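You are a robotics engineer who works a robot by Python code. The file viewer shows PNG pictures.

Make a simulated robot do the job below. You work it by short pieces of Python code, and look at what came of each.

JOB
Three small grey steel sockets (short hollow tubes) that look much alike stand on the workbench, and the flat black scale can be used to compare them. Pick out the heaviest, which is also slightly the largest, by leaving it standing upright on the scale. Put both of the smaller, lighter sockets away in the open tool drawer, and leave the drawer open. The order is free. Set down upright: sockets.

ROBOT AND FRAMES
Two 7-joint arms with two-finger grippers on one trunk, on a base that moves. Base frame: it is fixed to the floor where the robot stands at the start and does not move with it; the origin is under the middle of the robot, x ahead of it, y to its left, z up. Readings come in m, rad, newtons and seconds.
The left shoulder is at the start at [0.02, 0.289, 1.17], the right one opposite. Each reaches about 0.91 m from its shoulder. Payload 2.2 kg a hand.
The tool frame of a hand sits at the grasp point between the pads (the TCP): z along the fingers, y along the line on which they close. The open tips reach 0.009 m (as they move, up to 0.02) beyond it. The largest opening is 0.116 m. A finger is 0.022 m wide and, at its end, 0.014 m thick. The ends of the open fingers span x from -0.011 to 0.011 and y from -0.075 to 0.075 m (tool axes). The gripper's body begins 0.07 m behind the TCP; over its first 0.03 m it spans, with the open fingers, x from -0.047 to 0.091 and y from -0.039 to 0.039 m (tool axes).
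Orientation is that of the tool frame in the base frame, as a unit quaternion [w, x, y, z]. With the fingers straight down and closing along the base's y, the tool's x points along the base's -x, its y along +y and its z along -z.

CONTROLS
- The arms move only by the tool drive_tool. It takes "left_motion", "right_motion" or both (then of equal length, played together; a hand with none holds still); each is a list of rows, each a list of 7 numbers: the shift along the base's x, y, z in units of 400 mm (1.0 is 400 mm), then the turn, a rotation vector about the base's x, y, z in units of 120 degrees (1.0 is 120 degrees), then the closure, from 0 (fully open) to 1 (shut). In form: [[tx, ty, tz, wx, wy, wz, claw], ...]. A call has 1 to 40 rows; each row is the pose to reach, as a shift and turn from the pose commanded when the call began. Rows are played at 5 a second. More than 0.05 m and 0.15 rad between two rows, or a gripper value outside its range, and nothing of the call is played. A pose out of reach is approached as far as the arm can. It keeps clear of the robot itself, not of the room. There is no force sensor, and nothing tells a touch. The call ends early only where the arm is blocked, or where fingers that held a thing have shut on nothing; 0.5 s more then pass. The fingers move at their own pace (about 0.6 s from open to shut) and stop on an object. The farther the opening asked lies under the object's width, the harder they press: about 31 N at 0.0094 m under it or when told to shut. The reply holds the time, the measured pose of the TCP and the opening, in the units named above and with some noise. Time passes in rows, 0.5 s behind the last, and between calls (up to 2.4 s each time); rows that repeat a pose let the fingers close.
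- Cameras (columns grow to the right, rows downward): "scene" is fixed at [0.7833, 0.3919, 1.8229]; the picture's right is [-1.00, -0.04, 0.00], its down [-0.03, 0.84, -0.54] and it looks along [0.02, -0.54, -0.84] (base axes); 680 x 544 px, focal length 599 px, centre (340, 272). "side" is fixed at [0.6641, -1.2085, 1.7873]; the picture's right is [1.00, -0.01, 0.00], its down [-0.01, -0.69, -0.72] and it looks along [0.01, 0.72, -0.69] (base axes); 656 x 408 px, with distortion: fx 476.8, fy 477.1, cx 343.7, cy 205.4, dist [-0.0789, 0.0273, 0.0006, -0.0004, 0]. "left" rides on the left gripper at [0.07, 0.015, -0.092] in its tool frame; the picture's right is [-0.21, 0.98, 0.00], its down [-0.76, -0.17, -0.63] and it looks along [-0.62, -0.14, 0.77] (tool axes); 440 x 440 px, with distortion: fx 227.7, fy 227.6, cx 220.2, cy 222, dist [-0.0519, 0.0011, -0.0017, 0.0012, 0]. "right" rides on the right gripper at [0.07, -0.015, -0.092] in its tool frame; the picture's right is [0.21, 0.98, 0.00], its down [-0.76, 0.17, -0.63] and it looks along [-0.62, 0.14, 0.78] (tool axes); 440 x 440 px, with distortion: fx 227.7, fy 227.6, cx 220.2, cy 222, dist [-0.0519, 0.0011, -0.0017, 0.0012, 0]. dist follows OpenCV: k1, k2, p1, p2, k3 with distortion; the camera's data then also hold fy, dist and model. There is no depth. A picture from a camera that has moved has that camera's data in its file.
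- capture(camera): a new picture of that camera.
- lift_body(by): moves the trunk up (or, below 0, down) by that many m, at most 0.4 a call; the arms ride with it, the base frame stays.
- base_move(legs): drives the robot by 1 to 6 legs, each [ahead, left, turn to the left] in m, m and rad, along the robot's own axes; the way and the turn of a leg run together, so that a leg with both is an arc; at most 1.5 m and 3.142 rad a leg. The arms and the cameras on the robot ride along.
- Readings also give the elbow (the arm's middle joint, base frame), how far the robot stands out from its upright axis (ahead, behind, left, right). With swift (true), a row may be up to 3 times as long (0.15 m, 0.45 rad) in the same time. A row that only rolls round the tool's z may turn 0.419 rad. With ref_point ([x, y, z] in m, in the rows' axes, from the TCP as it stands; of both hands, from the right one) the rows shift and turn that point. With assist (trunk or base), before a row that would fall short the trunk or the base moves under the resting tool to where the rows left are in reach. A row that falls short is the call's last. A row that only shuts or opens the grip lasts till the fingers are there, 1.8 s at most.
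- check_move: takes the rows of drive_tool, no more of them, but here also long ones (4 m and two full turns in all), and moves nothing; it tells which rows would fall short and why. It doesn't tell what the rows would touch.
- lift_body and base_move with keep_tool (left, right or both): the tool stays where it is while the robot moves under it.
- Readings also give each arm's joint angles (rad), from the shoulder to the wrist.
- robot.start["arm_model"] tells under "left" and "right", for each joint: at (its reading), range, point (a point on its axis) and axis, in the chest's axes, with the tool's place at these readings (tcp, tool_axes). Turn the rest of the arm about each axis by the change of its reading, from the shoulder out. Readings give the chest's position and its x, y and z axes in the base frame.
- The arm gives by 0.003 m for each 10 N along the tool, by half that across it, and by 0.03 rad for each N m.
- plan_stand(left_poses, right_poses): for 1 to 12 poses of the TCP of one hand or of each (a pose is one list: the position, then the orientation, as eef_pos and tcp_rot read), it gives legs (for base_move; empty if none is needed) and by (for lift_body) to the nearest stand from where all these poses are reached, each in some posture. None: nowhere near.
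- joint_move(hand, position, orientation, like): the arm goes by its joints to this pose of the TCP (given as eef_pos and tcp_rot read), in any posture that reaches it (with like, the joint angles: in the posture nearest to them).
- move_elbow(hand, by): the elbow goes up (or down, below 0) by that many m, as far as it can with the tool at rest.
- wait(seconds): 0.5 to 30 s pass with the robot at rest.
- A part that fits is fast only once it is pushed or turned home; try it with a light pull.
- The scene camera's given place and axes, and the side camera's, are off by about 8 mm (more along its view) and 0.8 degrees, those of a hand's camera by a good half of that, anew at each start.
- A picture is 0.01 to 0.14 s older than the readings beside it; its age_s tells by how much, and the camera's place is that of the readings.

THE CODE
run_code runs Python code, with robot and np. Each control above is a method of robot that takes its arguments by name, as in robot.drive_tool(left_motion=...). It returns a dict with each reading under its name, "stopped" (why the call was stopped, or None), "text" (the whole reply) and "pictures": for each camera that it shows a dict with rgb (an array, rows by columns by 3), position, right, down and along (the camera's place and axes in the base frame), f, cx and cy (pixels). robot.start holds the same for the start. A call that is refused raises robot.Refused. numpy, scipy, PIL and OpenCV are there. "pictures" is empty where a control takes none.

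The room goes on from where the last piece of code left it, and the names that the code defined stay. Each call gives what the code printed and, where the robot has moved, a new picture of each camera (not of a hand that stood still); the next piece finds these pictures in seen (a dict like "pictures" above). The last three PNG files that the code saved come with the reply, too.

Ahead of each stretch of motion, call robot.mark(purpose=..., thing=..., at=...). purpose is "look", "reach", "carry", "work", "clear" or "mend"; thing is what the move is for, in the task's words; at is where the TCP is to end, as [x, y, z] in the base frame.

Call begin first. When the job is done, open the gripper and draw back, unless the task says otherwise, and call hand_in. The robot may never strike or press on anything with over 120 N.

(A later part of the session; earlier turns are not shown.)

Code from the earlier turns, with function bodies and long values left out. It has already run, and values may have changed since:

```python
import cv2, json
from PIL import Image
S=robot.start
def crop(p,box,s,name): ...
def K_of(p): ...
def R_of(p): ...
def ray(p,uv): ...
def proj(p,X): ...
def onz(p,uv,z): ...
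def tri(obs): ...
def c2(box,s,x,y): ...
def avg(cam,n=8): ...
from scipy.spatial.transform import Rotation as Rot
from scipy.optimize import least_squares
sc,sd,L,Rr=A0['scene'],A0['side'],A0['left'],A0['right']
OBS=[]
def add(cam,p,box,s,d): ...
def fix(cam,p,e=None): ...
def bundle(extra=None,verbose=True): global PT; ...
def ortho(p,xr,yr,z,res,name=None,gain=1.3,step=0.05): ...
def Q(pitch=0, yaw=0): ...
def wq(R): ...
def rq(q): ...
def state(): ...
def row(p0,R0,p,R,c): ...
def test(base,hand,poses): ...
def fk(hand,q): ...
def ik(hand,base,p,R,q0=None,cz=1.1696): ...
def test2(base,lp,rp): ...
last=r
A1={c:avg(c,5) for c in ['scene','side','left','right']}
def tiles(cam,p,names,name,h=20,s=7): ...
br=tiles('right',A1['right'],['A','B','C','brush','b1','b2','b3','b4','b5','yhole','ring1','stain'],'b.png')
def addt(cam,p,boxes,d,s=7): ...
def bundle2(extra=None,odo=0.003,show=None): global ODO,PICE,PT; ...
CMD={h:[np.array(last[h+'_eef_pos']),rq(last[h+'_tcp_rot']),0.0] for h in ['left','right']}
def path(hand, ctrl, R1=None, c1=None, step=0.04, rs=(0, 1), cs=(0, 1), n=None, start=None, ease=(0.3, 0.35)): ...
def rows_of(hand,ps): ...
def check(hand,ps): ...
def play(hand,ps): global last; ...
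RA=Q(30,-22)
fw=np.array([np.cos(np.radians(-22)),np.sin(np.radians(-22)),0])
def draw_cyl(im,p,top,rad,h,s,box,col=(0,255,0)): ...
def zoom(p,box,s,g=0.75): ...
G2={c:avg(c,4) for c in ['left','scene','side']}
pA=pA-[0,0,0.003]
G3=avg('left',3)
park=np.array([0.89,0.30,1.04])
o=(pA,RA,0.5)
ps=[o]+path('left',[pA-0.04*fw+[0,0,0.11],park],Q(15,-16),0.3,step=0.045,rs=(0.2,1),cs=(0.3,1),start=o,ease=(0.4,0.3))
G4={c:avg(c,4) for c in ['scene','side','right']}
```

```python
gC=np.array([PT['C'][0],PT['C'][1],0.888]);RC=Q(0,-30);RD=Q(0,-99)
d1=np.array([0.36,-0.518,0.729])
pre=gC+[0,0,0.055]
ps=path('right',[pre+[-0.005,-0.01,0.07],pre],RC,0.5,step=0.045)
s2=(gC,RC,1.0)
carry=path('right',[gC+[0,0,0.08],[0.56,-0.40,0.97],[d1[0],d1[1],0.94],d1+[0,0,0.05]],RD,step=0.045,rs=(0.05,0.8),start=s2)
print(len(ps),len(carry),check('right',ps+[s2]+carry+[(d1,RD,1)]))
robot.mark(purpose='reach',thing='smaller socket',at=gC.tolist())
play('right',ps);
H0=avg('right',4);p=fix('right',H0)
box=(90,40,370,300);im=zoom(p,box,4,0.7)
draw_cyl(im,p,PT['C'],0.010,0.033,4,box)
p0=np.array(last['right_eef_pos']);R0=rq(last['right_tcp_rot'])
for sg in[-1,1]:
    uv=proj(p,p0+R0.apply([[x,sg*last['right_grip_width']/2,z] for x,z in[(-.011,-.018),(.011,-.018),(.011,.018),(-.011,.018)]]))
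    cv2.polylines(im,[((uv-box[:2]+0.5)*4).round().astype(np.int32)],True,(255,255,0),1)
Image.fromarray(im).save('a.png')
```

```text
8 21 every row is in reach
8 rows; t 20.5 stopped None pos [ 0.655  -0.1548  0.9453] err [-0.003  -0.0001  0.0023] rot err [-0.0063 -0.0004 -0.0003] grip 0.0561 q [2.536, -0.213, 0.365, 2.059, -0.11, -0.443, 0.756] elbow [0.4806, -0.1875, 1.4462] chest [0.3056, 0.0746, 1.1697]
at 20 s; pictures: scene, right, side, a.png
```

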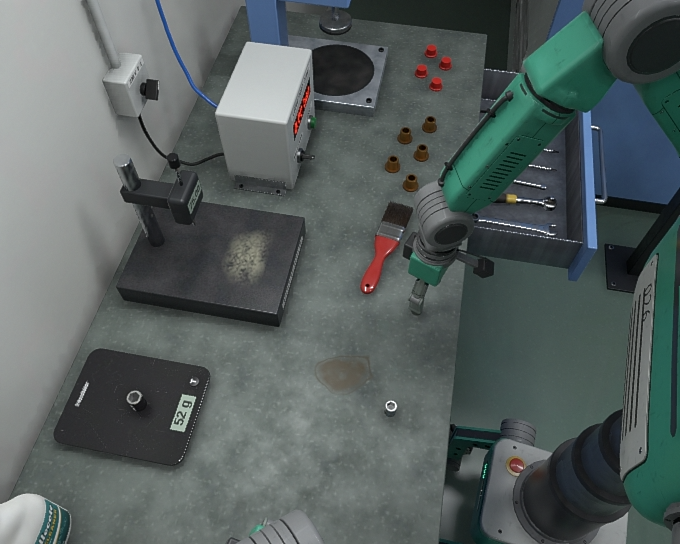

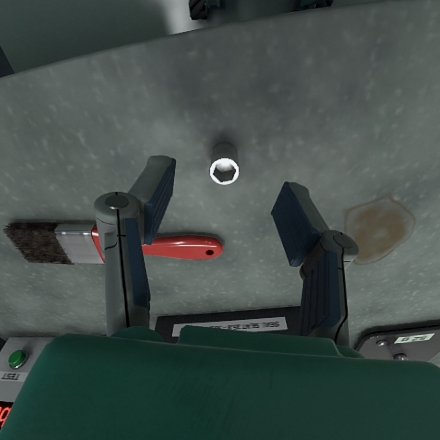

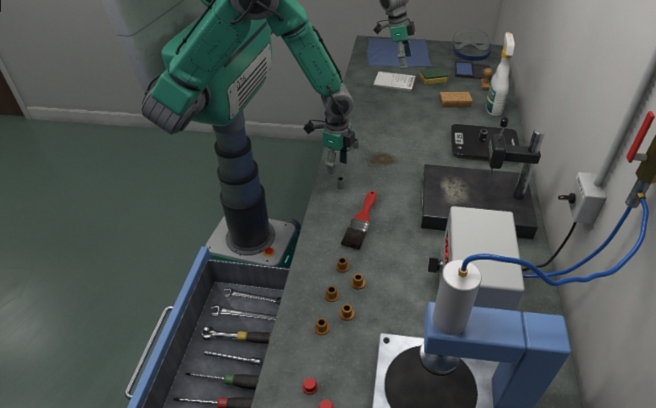

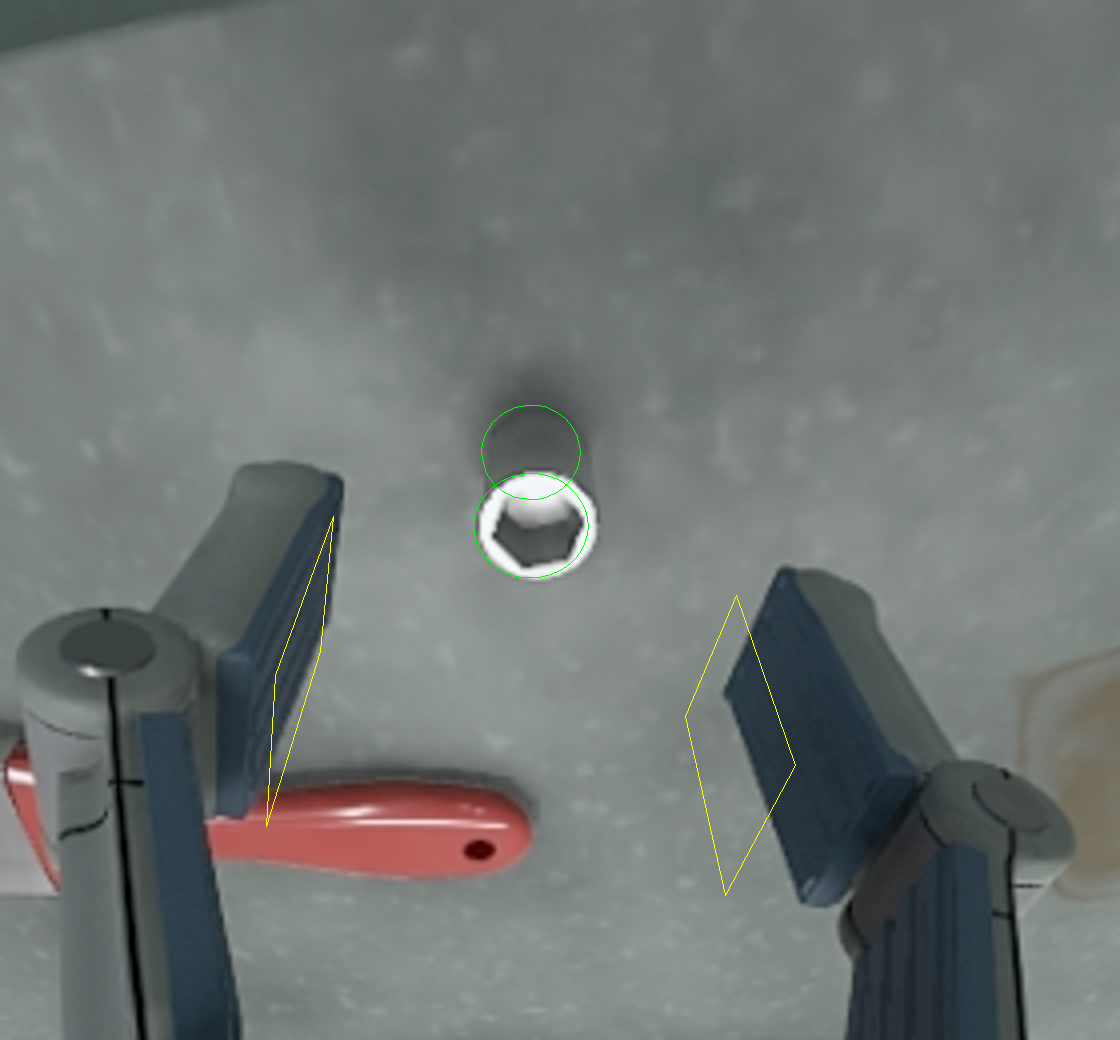

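```python
def toolcam(hand):
    p=S['pictures'][hand];R0=rq(S[hand+'_tcp_rot']);q=dict(p)
    q['position']=R0.inv().apply(p['position']-np.array(S[hand+'_eef_pos']))
    for a in['right','down','along']: q[a]=R0.inv().apply(p[a])
    return q
def sym(p,a,b,w):
    o,va=ray(p,a);_,vb=ray(p,b);t,res,_,_=np.linalg.lstsq(np.c_[-va,vb],[0,w,0],rcond=None)
    return o+(t[0]*va+t[1]*vb)/2
TC={h:toolcam(h) for h in['left','right']};print(TC['right']['position'],TC['left']['position'])
for w in [0.056,0.058,0.060]:
    t=fix('right',TC['right']);print('R',w,[sym(t,c2((90,40),4,*a),c2((90,40),4,*b),w) for a,b in[((344,480),(782,569)),((325,622),(724,692))]])
    t=fix('left',TC['left']);print('L',w,[sym(t,c2((90,0),4,*a),c2((90,0),4,*b),w) for a,b in[((291,763),(730,678)),((341,880),(740,815))]])
print(sym(fix('right',TC['right']),(96,155),(352,203),0.115),sym(fix('left',TC['left']),(97,212),(352,165),0.115))
p=fix('right',H0);print('C from hand',onz(p,c2((90,40),4,538,526),PT['C'][2]),PT['C'],'tcp by cam',H0['position']-rq(last['right_tcp_rot']).apply(TC['right']['position']))
print('brush',onz(p,c2((90,40),4,480,850),PT['brush'][2]),PT['brush'])
```

```text
[ 0.0691 -0.0148 -0.0924] [ 0.0712  0.0172 -0.0908]
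R 0.056 [array([0.0171, 0.0025, 0.0116]), array([-0.0032,  0.0019,  0.0113])]
L 0.056 [array([0.0171, 0.0041, 0.0113]), array([-0.0029,  0.0039,  0.0111])]
R 0.058 [array([0.0153, 0.0031, 0.0153]), array([-0.0056,  0.0025,  0.015 ])]
L 0.058 [array([0.0152, 0.0036, 0.0149]), array([-0.0055,  0.0034,  0.0147])]
R 0.06 [array([0.0136, 0.0037, 0.019 ]), array([-0.0081,  0.0031,  0.0186])]
L 0.06 [array([0.0133, 0.0031, 0.0184]), array([-0.0081,  0.0029,  0.0183])]
[ 0.0204  0.0017 -0.0043] [ 0.0205  0.0048 -0.0039]
C from hand [ 0.6582 -0.1534  0.8916] [ 0.658  -0.1547  0.8916] tcp by cam [ 0.6524 -0.1543  0.9462]
brush [ 0.7502 -0.1973  0.8738] [ 0.749  -0.1981  0.8738]
at 20 s; pictures: none, as the robot has not moved
```

```python
TR=dict(TC['right']);TR['position']=np.array([0.07,-0.015,-0.092]);TR=fix('right',TR);TR['position']=TR['position']-[0.003,0.0032,0]
def rel_on_plane(uv,R,dz):
    # point seen at uv by the right camera, relative to the TCP (base axes), at height dz over the TCP
    o,v=ray(TR,uv);o=R.apply(o);v=R.apply(v);return o+v*(dz-o[2])/v[2]
R0=rq(last['right_tcp_rot'])
off=rel_on_plane(c2((90,40),4,538,526),R0,PT['C'][2]-0.9455);print(off)
assert np.linalg.norm(off[:2])<0.012
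gC=CMD['right'][0]+[off[0],off[1],0.888-0.9455];print(gC)
robot.mark(purpose='reach',thing='smaller socket',at=gC.tolist())
play('right',path('right',[gC+[0,0,0.03],gC],step=0.022));
H1=avg('right',3)
im=zoom(H1,(120,120,340,290),5,0.6)
Image.fromarray(im).save('a.png')
draw_cyl(im,TR,[0,0,0.029],0.010,0.033,5,(120,120));Image.fromarray(im).save('a.png')
```

```text
[ 0.0055 -0.0031 -0.0539]
[ 0.6635 -0.1579  0.8855]
4 rows; t 21.7 stopped None pos [ 0.6619 -0.1566  0.8873] err [-0.0016  0.0013  0.0018] rot err [-0.0063 -0.0004 -0.0003] grip 0.0561 q [2.384, -0.265, 0.314, 2.014, -0.113, -0.333, 0.752] elbow [0.5166, -0.1857, 1.406] chest [0.3058, 0.0747, 1.1697]
at 22 s; pictures: scene, right, side, a.png
```

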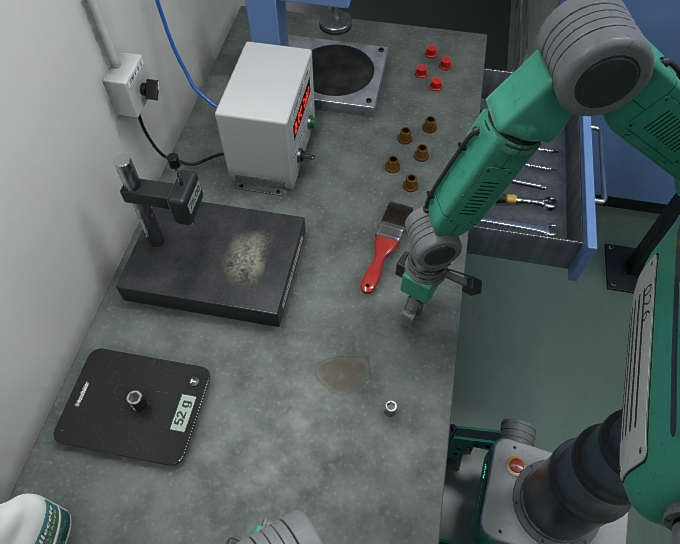

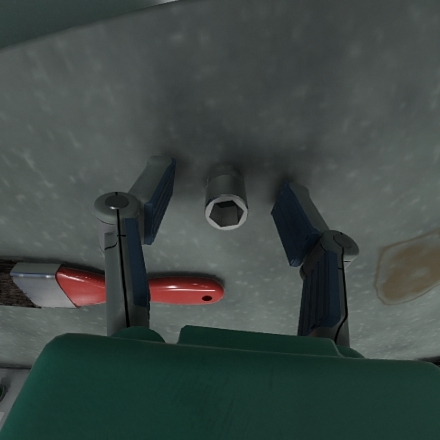

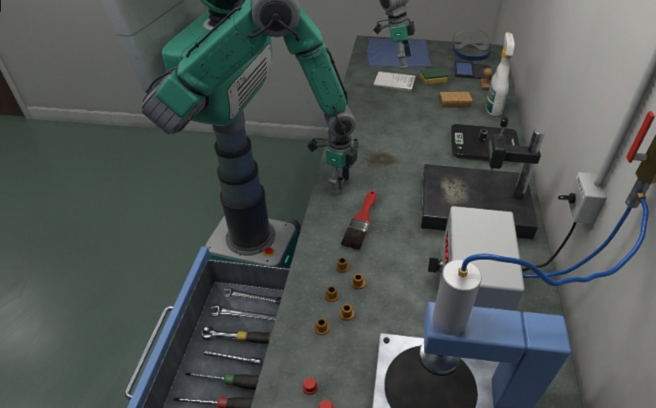

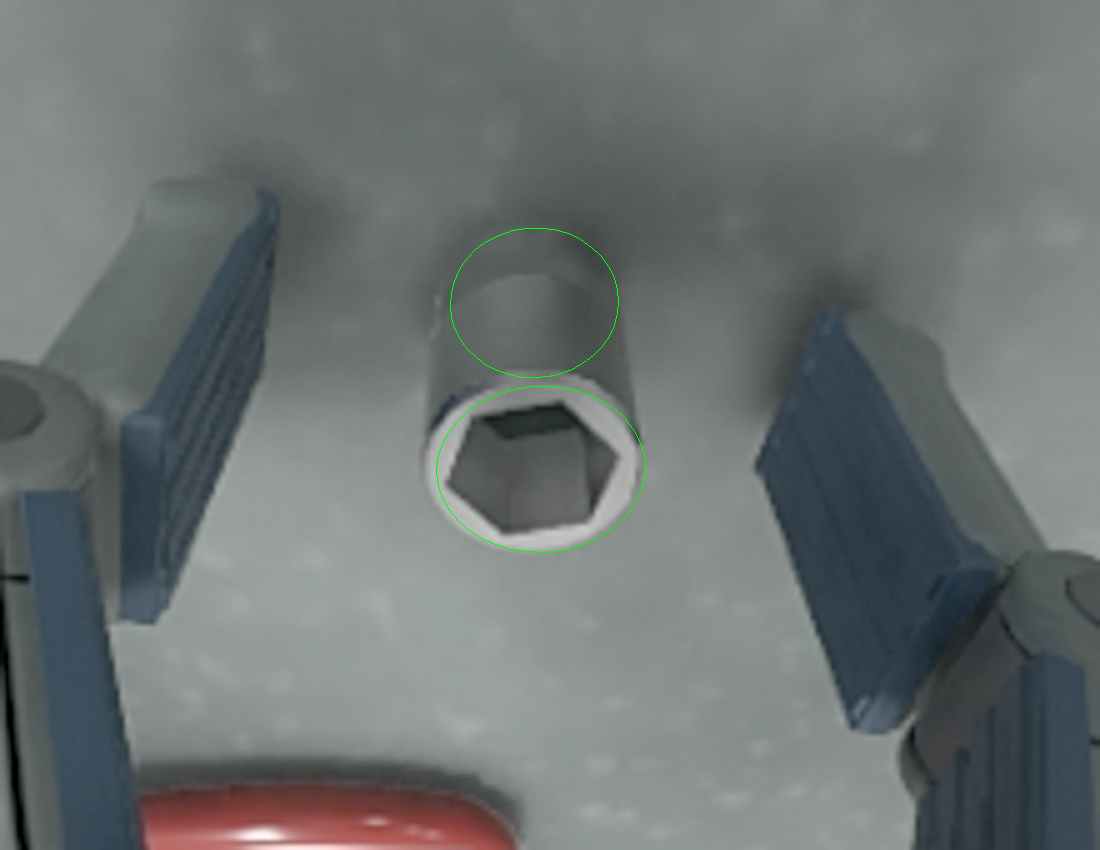

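```python
play('right',[(gC,RC,1.0)]);
H2=avg('right',3);zC=last['right_eef_pos'][2]
im=zoom(H2,(120,120,340,290),5,0.6)
draw_cyl(im,TR,[0,0,0.029],0.010,0.033,5,(120,120));Image.fromarray(im).save('a.png')
print(H0['position'],H1['position'],H2['position'])
```

```text
1 rows; t 22.7 stopped None pos [ 0.6619 -0.157   0.8872] err [-0.0016  0.0009  0.0017] rot err [-0.0024 -0.0014 -0.0003] grip 0.0164 q [2.382, -0.258, 0.314, 2.016, -0.113, -0.33, 0.749] elbow [0.5199, -0.1871, 1.405] chest [0.3059, 0.0745, 1.1697]
[ 0.5851 -0.132   1.0384] [ 0.5931 -0.1337  0.979 ] [ 0.5926 -0.1358  0.9785]
at 23 s; pictures: scene, right, side, a.png
```

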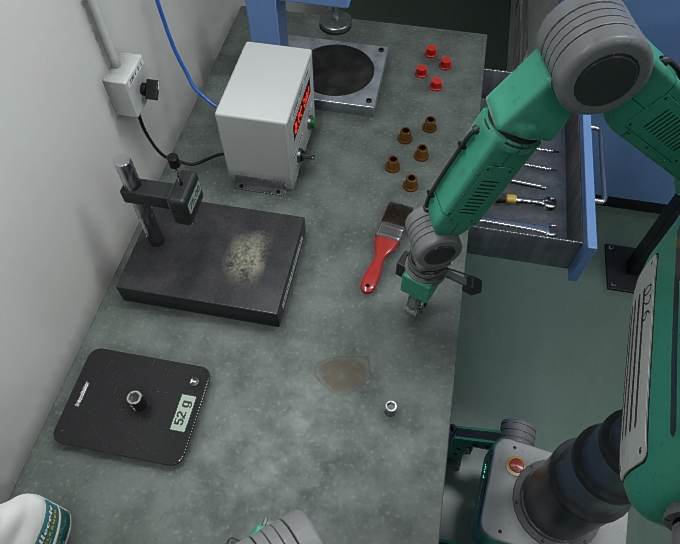

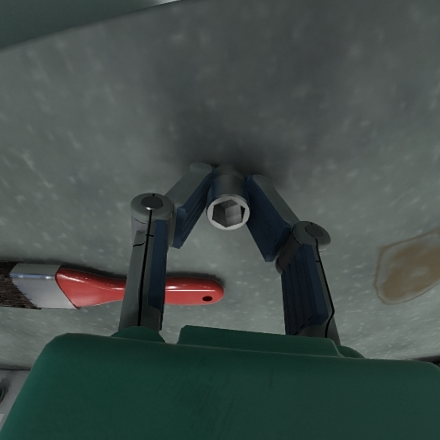

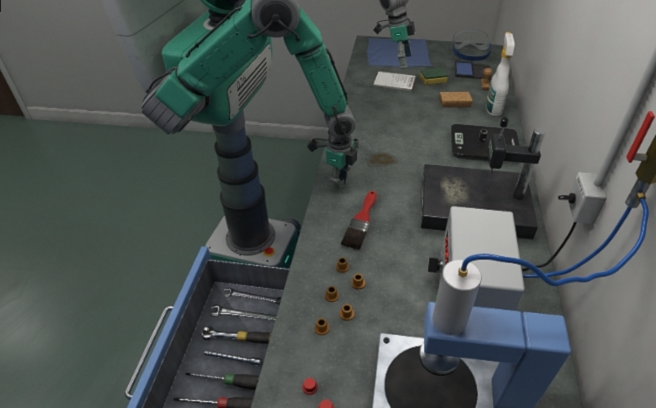

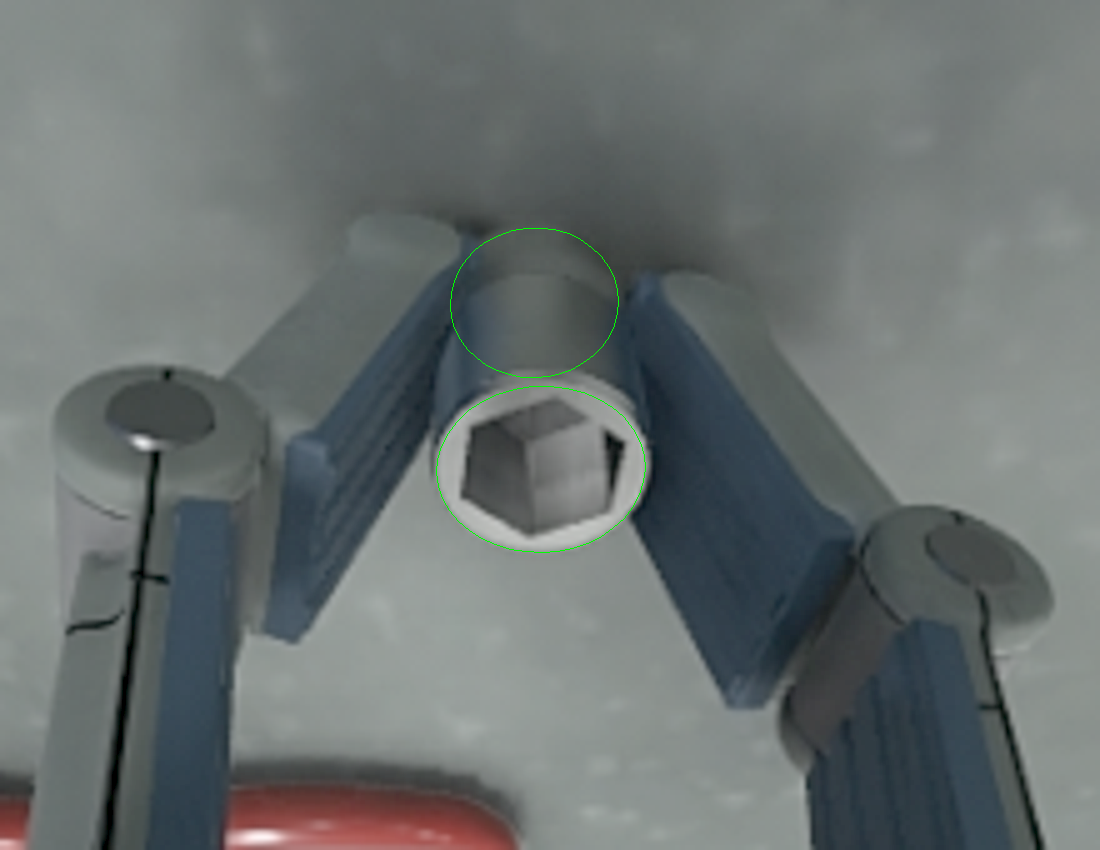

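```python
d1=np.array([0.366,-0.519,0.727])
robot.mark(purpose='carry',thing='smaller socket',at=d1.tolist())
ps=path('right',[gC+[0,0,0.075],[0.55,-0.38,0.96],[d1[0]+0.01,d1[1],0.92],d1+[0,0,0.03]],RD,step=0.047,rs=(0.05,0.78),ease=(0.2,0.3))
print(np.array([p[0] for p in ps]))
play('right',ps);
H3={c:avg(c,4) for c in['right','scene','side']}
Image.fromarray(zoom(H3['right'],(0,0,440,340),2.5,0.6)).save('a.png')
Image.fromarray(zoom(H3['side'],(130,220,320,400),5,0.6)).save('b.png')
Image.fromarray(zoom(H3['scene'],(450,130,630,290),5,0.7)).save('c.png')
```

```text
[[ 0.6633 -0.1583  0.894 ]
 [ 0.6613 -0.1622  0.9122]
 [ 0.6535 -0.1775  0.9353]
 [ 0.6378 -0.2082  0.9524]
 [ 0.6194 -0.2442  0.9593]
 [ 0.6006 -0.2807  0.9602]
 [ 0.58   -0.3163  0.9592]
 [ 0.5571 -0.3503  0.957 ]
 [ 0.5318 -0.3825  0.9535]
 [ 0.5042 -0.4125  0.9487]
 [ 0.4744 -0.4401  0.9426]
 [ 0.4433 -0.4651  0.9332]
 [ 0.4153 -0.4868  0.9127]
 [ 0.3939 -0.5026  0.8816]
 [ 0.3803 -0.5119  0.8467]
 [ 0.373  -0.5163  0.8159]
 [ 0.3691 -0.5182  0.7911]
 [ 0.3672 -0.5188  0.773 ]
 [ 0.3663 -0.519   0.7616]
 [ 0.366  -0.519   0.757 ]]
20 rows; t 27.7 stopped None pos [ 0.3642 -0.5185  0.7576] err [-0.0018  0.0005  0.0006] rot err [-0.0026  0.003   0.0014] grip 0.0161 q [2.239, 0.763, -0.518, 2.157, -0.112, 0.126, 0.661] elbow [0.3712, -0.5193, 1.3077] chest [0.3054, 0.0695, 1.169]
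at 28 s; pictures: scene, right, side, a.png, b.png, c.png
```

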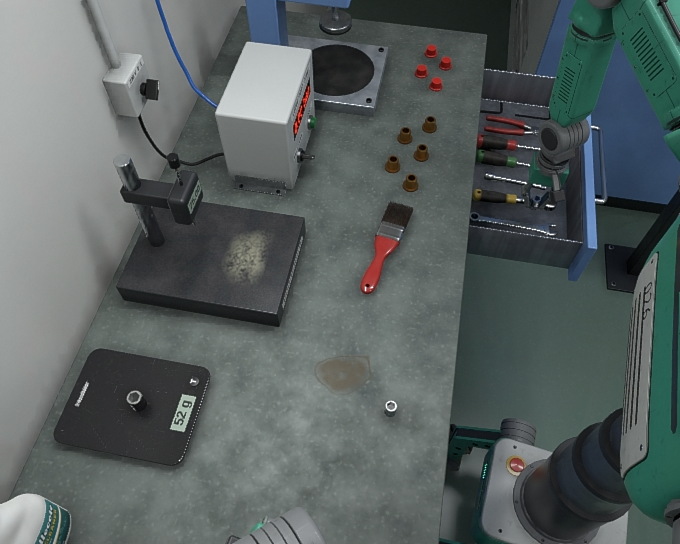

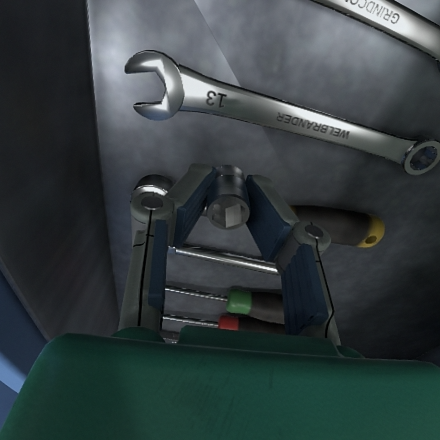

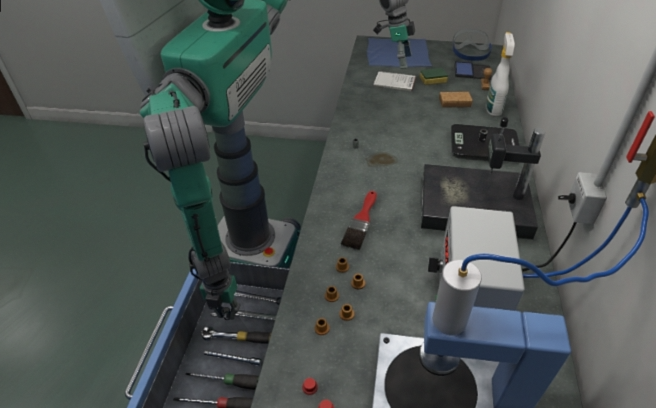

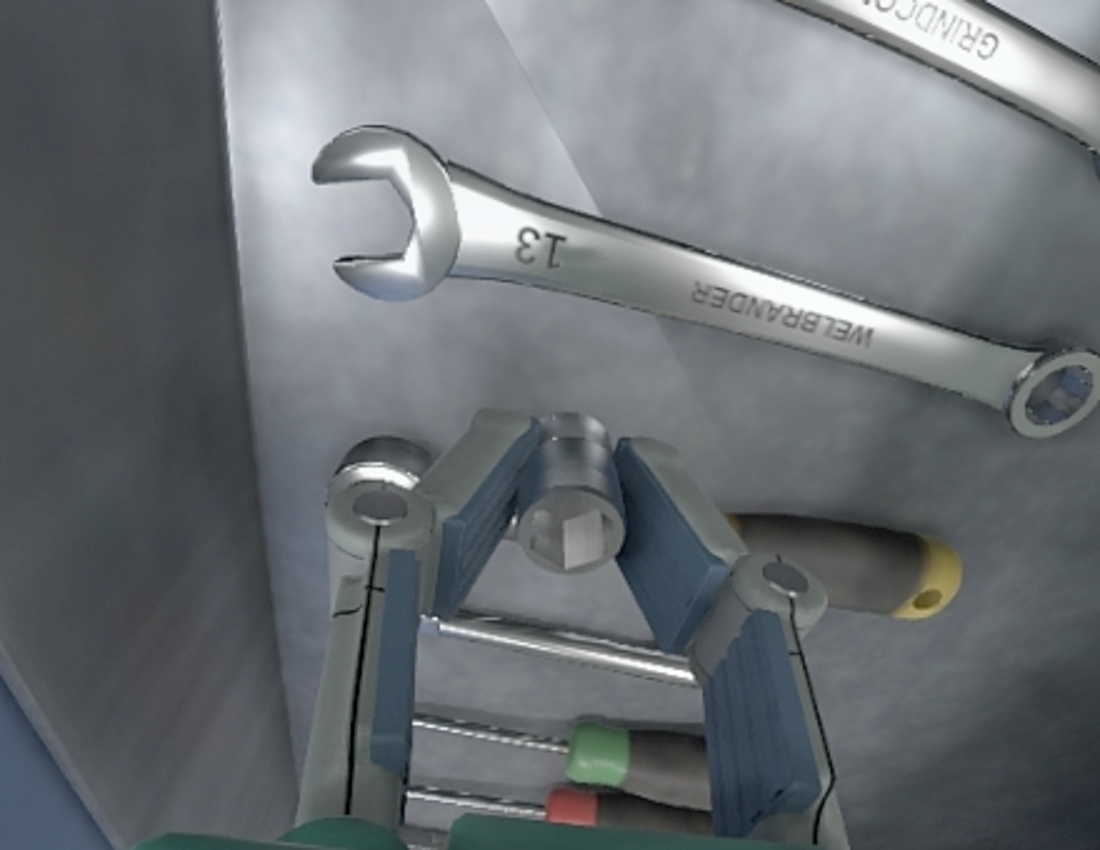

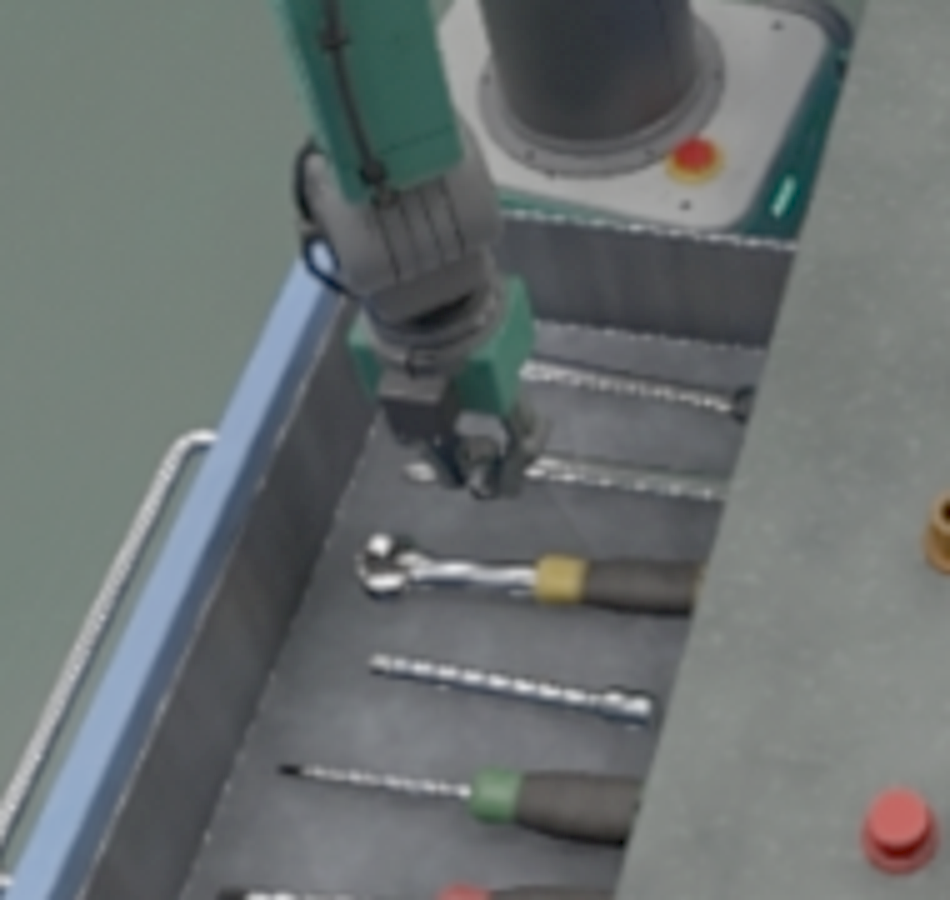

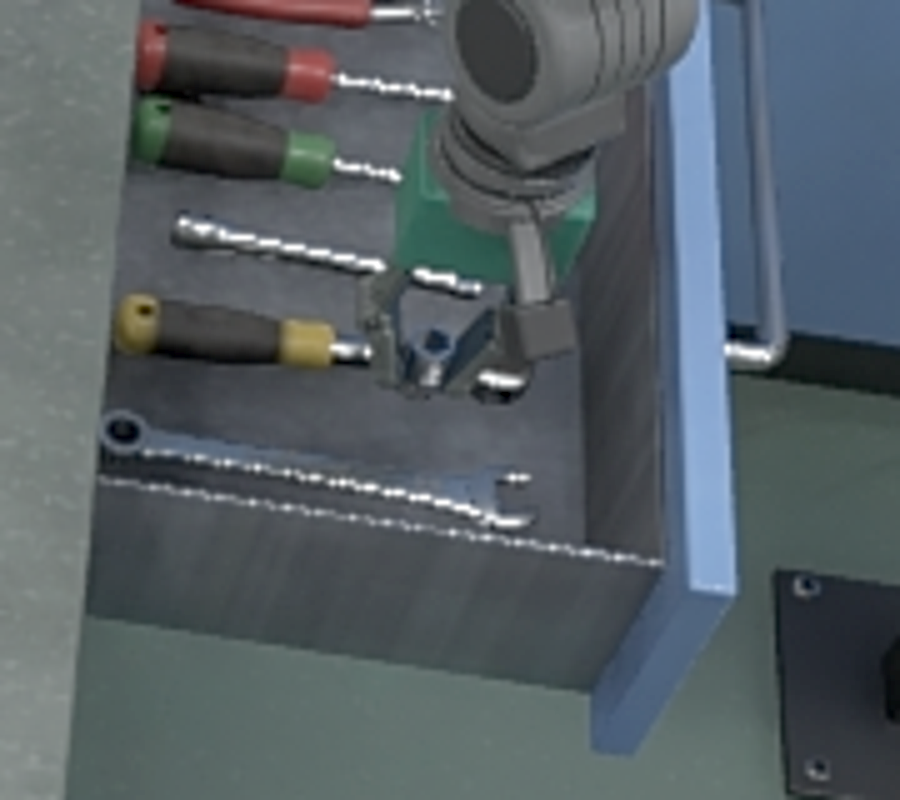

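```python
OBS[:]=[o for o in OBS if o[2] not in('ring1','ext1','rimc','jaw')]
add('right',H3['right'],(0,0),2.5,{'j1':(313,175),'j2':(334,266),'t13':(541,246),'ring':(1057,394),'yhole':(928,599),'gnose':(568,748),'rnose':(548,809)})
add('right',Rr,(0,0),5,{'j1':(608,25),'j2':(545,19),'t13':(572,195),'ring':(530,589)})
addt('right',A1['right'],br,{'ring':(707,698)})
add('scene',sc,(450,130),5,{'ring':(123,429),'j2':(531,478),'j1':(531,517)})
add('right',H0,(90,40),4,{'C':(538,526),'brush':(480,850),'stain':(1019,679)})
add('right',H1,(120,120),5,{'C':(532,467)})
OBS.append(('right',H1,'brush',np.array([206.3,297.3])))
bundle2(extra=lambda X,x:[(X['A'][2]-X['A2'][2])/0.0003],show=['A','B','C','stain','disp','brush','j1','j2','t13','ring','yhole','gnose','rnose','ext2'])
def gray_ortho(p,xr,yr,z,res=0.001):
    xs=np.arange(xr[1],xr[0],-res);ys=np.arange(yr[1],yr[0],-res)
    pts=np.stack(np.broadcast_arrays(xs[:,None],ys[None,:],z),-1)
    uv=proj(p,pts.reshape(-1,3)).reshape(len(xs),len(ys),2).astype(np.float32)
    return cv2.remap(p['rgb'].mean(2).astype(np.float32),uv[...,0],uv[...,1],cv2.INTER_CUBIC)
def bp(a): a=np.log(a+5);return cv2.GaussianBlur(a,(0,0),1.5)-cv2.GaussianBlur(a,(0,0),6)
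def sweep(p,q,xr,yr,zs):
    c=[np.corrcoef(bp(gray_ortho(p,xr,yr,z))[3:-3,3:-3].ravel(),bp(gray_ortho(q,xr,yr,z))[3:-3,3:-3].ravel())[0,1] for z in zs]
    return round(float(zs[np.argmax(c)]),4),round(float(max(c)),2)
pn=PICE[id(H3['right'])]
for nm,q in [('start right',Rr),('scene',sc),('side',sd)]:
    print(nm,[sweep(pn,PICE[id(q)],xr,yr,np.arange(0.688,0.708,0.0003)) for xr,yr in[((0.355,0.42),(-0.472,-0.44)),((0.39,0.47),(-0.54,-0.508)),((0.42,0.47),(-0.482,-0.45)),((0.33,0.40),(-0.525,-0.497))]])
print('bench',[sweep(PICE[id(H0)],PICE[id(q)],(0.6,0.635),(-0.22,-0.08),np.arange(0.85,0.87,0.0003)) for q in[Rr,sc,sd,A1['right']]])
ortho(pn,(0.26,0.54),(-0.72,-0.40),0.699,0.0004,'a.png',gain=1.8);
```

```text
Traceback (most recent call last):
  File "code29", line 5, in <module>
    addt('right',A1['right'],br,{'ring':(707,698)})
    ~~~~^^^^^^^^^^^^^^^^^^^^^^^^^^^^^^^^^^^^^^^^^^^
  File "code12", line 3, in addt
    for n,xy in d.items(): add(cam,p,boxes[n],s,{n:xy})
                                     ~~~~~^^^
KeyError: 'ring'
at 28 s; pictures: none, as the robot has not moved
```

```python
br['ring']=br['ring1']
addt('right',A1['right'],br,{'ring':(707,698)})
add('scene',sc,(450,130),5,{'ring':(123,429),'j2':(531,478),'j1':(531,517)})
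add('right',H0,(90,40),4,{'C':(538,526),'brush':(480,850),'stain':(1019,679)})
add('right',H1,(120,120),5,{'C':(532,467)})
OBS.append(('right',H1,'brush',np.array([206.3,297.3])))
bundle2(extra=lambda X,x:[(X['A'][2]-X['A2'][2])/0.0003],show=['A','B','C','stain','disp','brush','j1','j2','t13','ring','yhole','gnose','rnose','ext2'])
def gray_ortho(p,xr,yr,z,res=0.001):
    xs=np.arange(xr[1],xr[0],-res);ys=np.arange(yr[1],yr[0],-res)
    pts=np.stack(np.broadcast_arrays(xs[:,None],ys[None,:],z),-1)
    uv=proj(p,pts.reshape(-1,3)).reshape(len(xs),len(ys),2).astype(np.float32)
    return cv2.remap(p['rgb'].mean(2).astype(np.float32),uv[...,0],uv[...,1],cv2.INTER_CUBIC)
def bp(a): a=np.log(np.maximum(a,0)+5);return cv2.GaussianBlur(a,(0,0),1.5)-cv2.GaussianBlur(a,(0,0),6)
def sweep(p,q,xr,yr,zs):
    c=[np.corrcoef(bp(gray_ortho(p,xr,yr,z))[3:-3,3:-3].ravel(),bp(gray_ortho(q,xr,yr,z))[3:-3,3:-3].ravel())[0,1] for z in zs]
    return round(float(zs[np.argmax(c)]),4),round(float(max(c)),2)
pn=PICE[id(H3['right'])]
for nm,q in [('start right',Rr),('scene',sc),('side',sd)]:
    print(nm,[sweep(pn,PICE[id(q)],xr,yr,np.arange(0.688,0.708,0.0003)) for xr,yr in[((0.355,0.42),(-0.472,-0.44)),((0.39,0.47),(-0.54,-0.508)),((0.42,0.47),(-0.482,-0.45)),((0.33,0.40),(-0.525,-0.497))]])
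print('bench',[sweep(PICE[id(H0)],PICE[id(q)],(0.6,0.635),(-0.22,-0.08),np.arange(0.85,0.87,0.0003)) for q in[Rr,sc,sd,A1['right']]])
print(pn['position'],PICE[id(H1)]['position'])
ortho(pn,(0.26,0.54),(-0.72,-0.40),0.699,0.0004,'a.png',gain=1.8);
```

```text
scene [ 0.0051 -0.0075  0.001   0.0055  0.0008 -0.0013]
side [ 0.0012  0.0033 -0.0025 -0.0053  0.0039 -0.0036]
left [-0.0003 -0.0002  0.0029  0.0019 -0.0099  0.0048]
right [-0.0029  0.003   0.0053 -0.0001 -0.0018  0.0023]
odo [-0.0002  0.0011  0.0002]
[[ 0.      0.0002  0.0001  0.0003 -0.0002  0.0005]
 [ 0.0001 -0.0003  0.     -0.0014 -0.0003 -0.0001]
 [-0.0004 -0.0003 -0.0001 -0.0001  0.0004  0.0003]
 [ 0.0002  0.0003  0.      0.0005 -0.0006  0.001 ]
 [ 0.0004  0.      0.0002 -0.0001 -0.0008 -0.0005]
 [-0.0003 -0.0001  0.      0.0008  0.0011 -0.0012]
 [ 0.0002  0.0001  0.0002 -0.0003 -0.0002  0.    ]
 [-0.0005  0.0001 -0.0001  0.0004 -0.0001  0.0005]]
A [0.7785 0.0206 0.8949] [0.0014 0.0017 0.0019] [0.1, 0.0, 0.3, 0.2, 0.1, 0.1]
B [0.7105 0.0383 0.8884] [0.0014 0.0016 0.0019] [0.2, 0.0, 0.2, 0.1, 0.2, 0.2, 0.1]
C [ 0.6601 -0.1562  0.8912] [0.0012 0.0014 0.0019] [0.2, 0.3, 0.1, 0.1, 0.2, 0.2, 0.3, 0.2]
brush [ 0.7513 -0.1994  0.8738] [0.0013 0.0016 0.0019] [0.3, 0.1, 0.3, 0.2, 0.2, 0.1, 0.4, 0.2, 0.3]
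disp [1.0496 0.0589 0.8777] [0.002  0.0024 0.002 ] [0.0, 0.1, 0.3, 0.2]
ext2 [ 0.3121 -0.6027  0.7005] [0.0018 0.0018 0.0027] [0.0, 0.0]
gnose [ 0.378  -0.6759  0.7092] [0.0018 0.0018 0.0024] [0.2, 0.1, 0.6, 0.2]
j1 [ 0.3027 -0.4686  0.6953] [0.0014 0.0011 0.0029] [0.4, 0.6, 1.9]
j2 [ 0.3057 -0.4873  0.6997] [0.0014 0.0012 0.0028] [0.1, 0.3, 0.1]
ring [ 0.4963 -0.5033  0.7064] [0.0015 0.0012 0.0022] [0.2, 1.4, 0.2, 0.3]
rnose [ 0.3718 -0.7354  0.7081] [0.002  0.002  0.0024] [0.5, 0.4, 0.5]
stain [ 0.7482 -0.0607  0.8592] [0.0013 0.0016 0.0019] [0.2, 0.2, 0.6, 0.5, 0.2, 0.4, 0.6, 0.1]
t13 [ 0.3555 -0.481   0.6956] [0.0014 0.0015 0.0055] [0.2, 0.5]
yhole [ 0.4826 -0.567   0.7206] [0.0016 0.0014 0.0022] [0.1, 0.6, 0.2, 0.1]
start right [(0.6985, 0.74), (0.6994, 0.79), (0.6985, 0.69), (0.6982, 0.63)]
scene [(0.7078, 0.08), (0.6961, 0.65), (0.7012, 0.06), (0.6958, 0.56)]
side [(0.6991, 0.25), (0.6976, 0.32), (0.697, 0.38), (0.6973, 0.11)]
bench [(0.8599, 0.82), (0.8593, 0.81), (0.8587, 0.65), (0.8596, 0.84)]
[ 0.3575 -0.4525  0.8483] [ 0.5975 -0.1387  0.9769]
at 28 s; pictures: a.png
```

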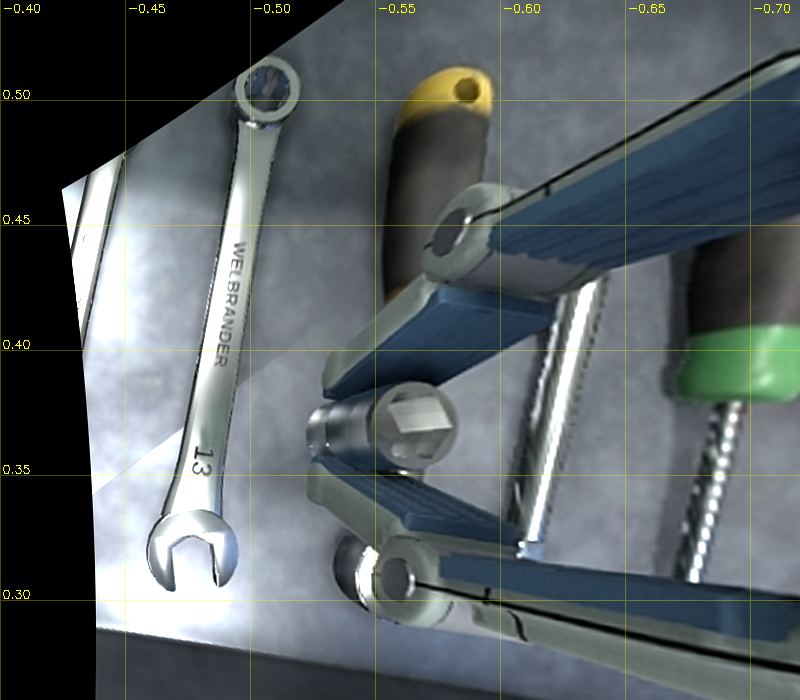

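```python
d1=CMD['right'][0]-[0,0,0.034]
robot.mark(purpose='carry',thing='smaller socket',at=d1.tolist())
play('right',path('right',[d1],step=0.014,ease=(0.25,0.6)));
H4=avg('right',4)
Image.fromarray(np.hstack([zoom(h,(160,130,300,260),4,0.6) for h in[H3['right'],H4]])).save('a.png')
print(H4['position'],H3['right']['position'])
# height over the floor from the change of the floor's picture
def fit_pose(pref,pic,regions,zf,x0):
    def mk(x):
        q=dict(pref);q['rgb']=pic['rgb'];q['position']=pref['position']+x[:3];Rx=Rot.from_rotvec(x[3:])
        for a in['right','down','along']: q[a]=Rx.apply(pref[a])
        return q
    ref=[bp(gray_ortho(pref,xr,yr,zf,0.0007)) for xr,yr in regions]
    def f(x): return np.concatenate([(bp(gray_ortho(mk(x*1e-3),xr,yr,zf,0.0007))-r).ravel() for (xr,yr),r in zip(regions,ref)]+[x[3:]*0.01]).astype(float)
    def J(x): return np.array([(f(x+e*0.2)-f(x-e*0.2))/0.4 for e in np.eye(6)]).T
    return least_squares(f,np.array(x0)*1e3,jac=J,loss='soft_l1',f_scale=0.01).x
print(fit_pose(pn,H4,[((0.345,0.42),(-0.468,-0.44)),((0.42,0.47),(-0.482,-0.45)),((0.33,0.40),(-0.508,-0.497)),((0.295,0.34),(-0.452,-0.435))],0.6975,[0,0,-0.034,0,0,0]))
```

```text
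4 rows; t 28.8 stopped None pos [ 0.3653 -0.5183  0.7259] err [-0.0007  0.0007  0.0029] rot err [-0.0024  0.0059  0.0014] grip 0.0161 q [2.117, 0.803, -0.433, 2.094, -0.106, 0.159, 0.658] elbow [0.377, -0.5331, 1.2726] chest [0.3054, 0.0694, 1.169]
[ 0.3601 -0.4469  0.8179] [ 0.3603 -0.4467  0.8506]
[ -2.4131  -0.2834 -16.2989  15.986  -12.924    2.7948]
at 29 s; pictures: scene, right, side, a.png
```

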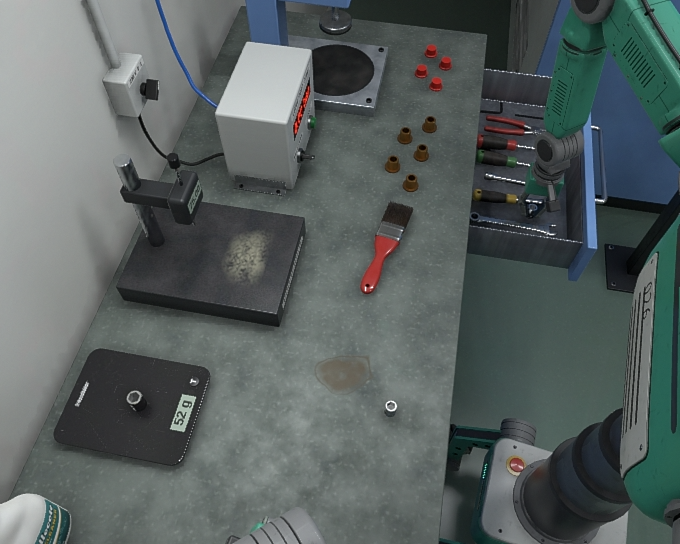

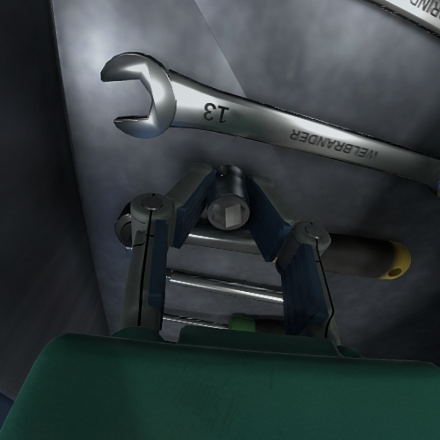

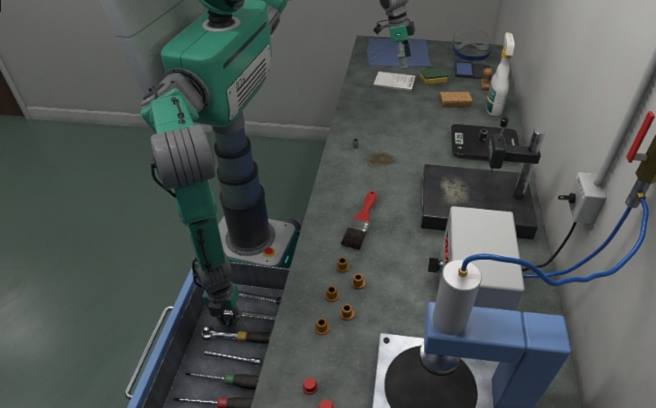

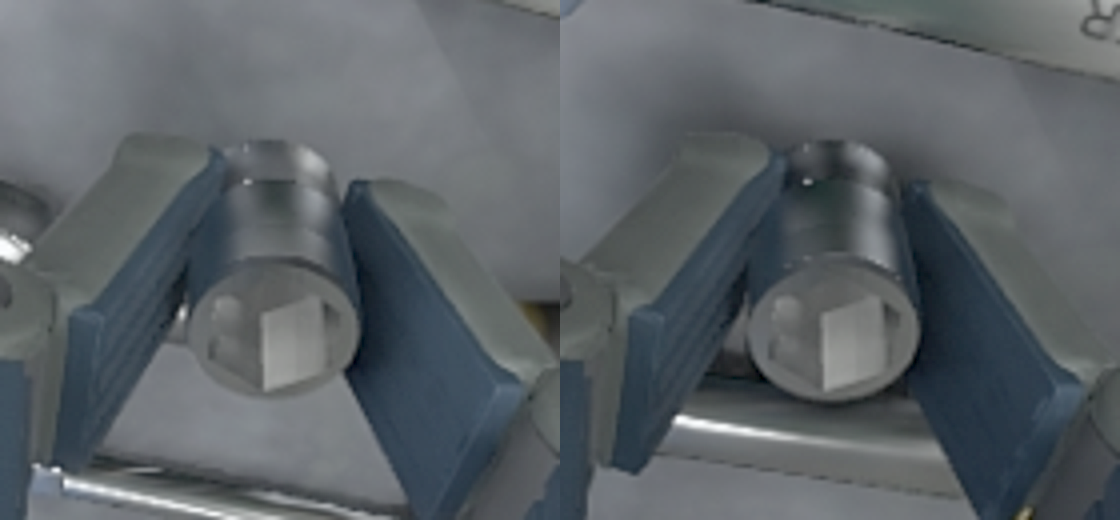

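```python
def shifts(pref,pic,d,items):
    q=dict(pref);q['rgb']=pic['rgb'];q['position']=pref['position']+d;X=[];U=[]
    for (x,y,z),h in items:
        a=bp(gray_ortho(pref,(x-h,x+h),(y-h,y+h),z,0.0002));b=bp(gray_ortho(q,(x-h-0.004,x+h+0.004),(y-h-0.004,y+h+0.004),z,0.0002))
        m=cv2.matchTemplate(b,a,cv2.TM_CCOEFF_NORMED);_,mx,_,(j,i)=cv2.minMaxLoc(m)
        s=np.array([-(i-20)*0.0002,-(j-20)*0.0002,0]);print(s,round(mx,2));X.append([x,y,z]);U.append(proj(q,np.array([x,y,z])+s)[0])
    def f(e):
        q2=dict(q);q2['position']=pref['position']+e;return (proj(q2,np.array(X))-np.array(U)).ravel()
    s=least_squares(f,d);return s.x,s.fun
items=[((0.3555,-0.481,0.702),0.007),((0.40,-0.4875,0.703),0.006),((0.437,-0.493,0.704),0.006),((0.318,-0.477,0.702),0.017),(tuple(PT['yhole']),0.009)]
print(shifts(pn,H4,np.array([0,0,-0.034]),items))
a=H3['right']['rgb'].mean(2).astype(np.float32);b=H4['rgb'].mean(2).astype(np.float32)
for nm,(x0,y0,x1,y1) in {'socket':(220,201,245,229),'finger':(138,193,166,212)}.items():
    A_=cv2.resize(a[y0:y1,x0:x1],None,fx=10,fy=10,interpolation=cv2.INTER_CUBIC);B_=cv2.resize(b[y0-3:y1+3,x0-3:x1+3],None,fx=10,fy=10,interpolation=cv2.INTER_CUBIC)
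    print(nm,cv2.minMaxLoc(cv2.matchTemplate(B_,A_,cv2.TM_CCOEFF_NORMED)))
print(fk('right',[2.117, 0.803, -0.433, 2.094, -0.106, 0.159, 0.658])[0]-fk('right',[2.239, 0.763, -0.518, 2.157, -0.112, 0.126, 0.661])[0])
```

```text
[0.0006 0.0006 0.    ] 0.94
[0.0002 0.0006 0.    ] 0.89
[-0.0002  0.001   0.    ] 0.79
[0.001  0.0006 0.    ] 0.86
[-0.0016  0.0022  0.    ] 0.85
(array([-0.0006, -0.0003, -0.0327]), array([ 0.0708, -0.1397, -0.1084, -0.309 , -0.426 ,  0.3275,  0.1455,
       -0.0324,  0.3952,  0.2684]))
socket (0.3151332437992096, 0.8568246364593506, (60, 60), (29, 25))
finger (-0.07363758236169815, 0.6571833491325378, (0, 56), (31, 29))
[ 0.0004 -0.0006 -0.0324]
at 29 s; pictures: none, as the robot has not moved
```

```python
RB=Q(0,-15);gB=np.array([PT['B'][0]+0.002,PT['B'][1]-0.001,0.884]);preB=gB+[0,0,0.055]
o=(d1,RD,0.62);up=d1+[0.012,0.006,0.10]
ps=[o]+path('right',[d1+[0,0,0.06],up],c1=0.5,step=0.04,cs=(0.3,1),start=o,ease=(0.5,0.2))
nxt=path('right',[[0.40,-0.495,0.94],[0.58,-0.33,0.98],preB+[-0.008,-0.03,0.05],preB],RB,step=0.048,rs=(0.1,0.95),start=ps[-1],ease=(0.15,0.25))
print(len(nxt),check('right',ps+nxt+[(gB,RB,0.5)]))
robot.mark(purpose='clear',thing='smaller socket',at=up.tolist())
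play('right',ps)
K1={c:robot.capture(camera=c)['pictures'][c] for c in['right','scene']}
Image.fromarray(zoom(K1['right'],(0,0,440,340),2.5,0.6)).save('a.png')
d=np.abs(K1['scene']['rgb'][395:420,380:402].astype(float)-sc['rgb'][395:420,380:402]).mean();print('last socket change',d)
assert d<12
robot.mark(purpose='reach',thing='smallest socket',at=gB.tolist())
play('right',nxt)
K2=avg('right',4);box=(90,40,370,300);im=zoom(K2,box,4,0.7)
draw_cyl(im,fix('right',K2),PT['B'],0.009,0.030,4,box);Image.fromarray(im).save('b.png')
```

```text
20 every row is in reach
5 rows; t 31.1 stopped None pos [ 0.3772 -0.5113  0.8258] err [-0.0008  0.0017  0.0028] rot err [0.0002 0.0028 0.0014] grip 0.0559 q [2.454, 0.635, -0.628, 2.258, -0.084, 0.017, 0.663] elbow [0.3669, -0.4862, 1.3731] chest [0.3053, 0.0698, 1.169]
last socket change 1.4072727272727272
20 rows; t 36.9 stopped None pos [0.7099 0.0381 0.9412] err [-0.0026  0.0008  0.0022] rot err [-0.0022 -0.0017 -0.0011] grip 0.0559 q [2.238, -0.281, 0.836, 1.632, -0.709, -0.806, 1.262] elbow [0.5433, -0.1707, 1.368] chest [0.3053, 0.0745, 1.1684]
at 37 s; pictures: scene, right, side, a.png, b.png
```

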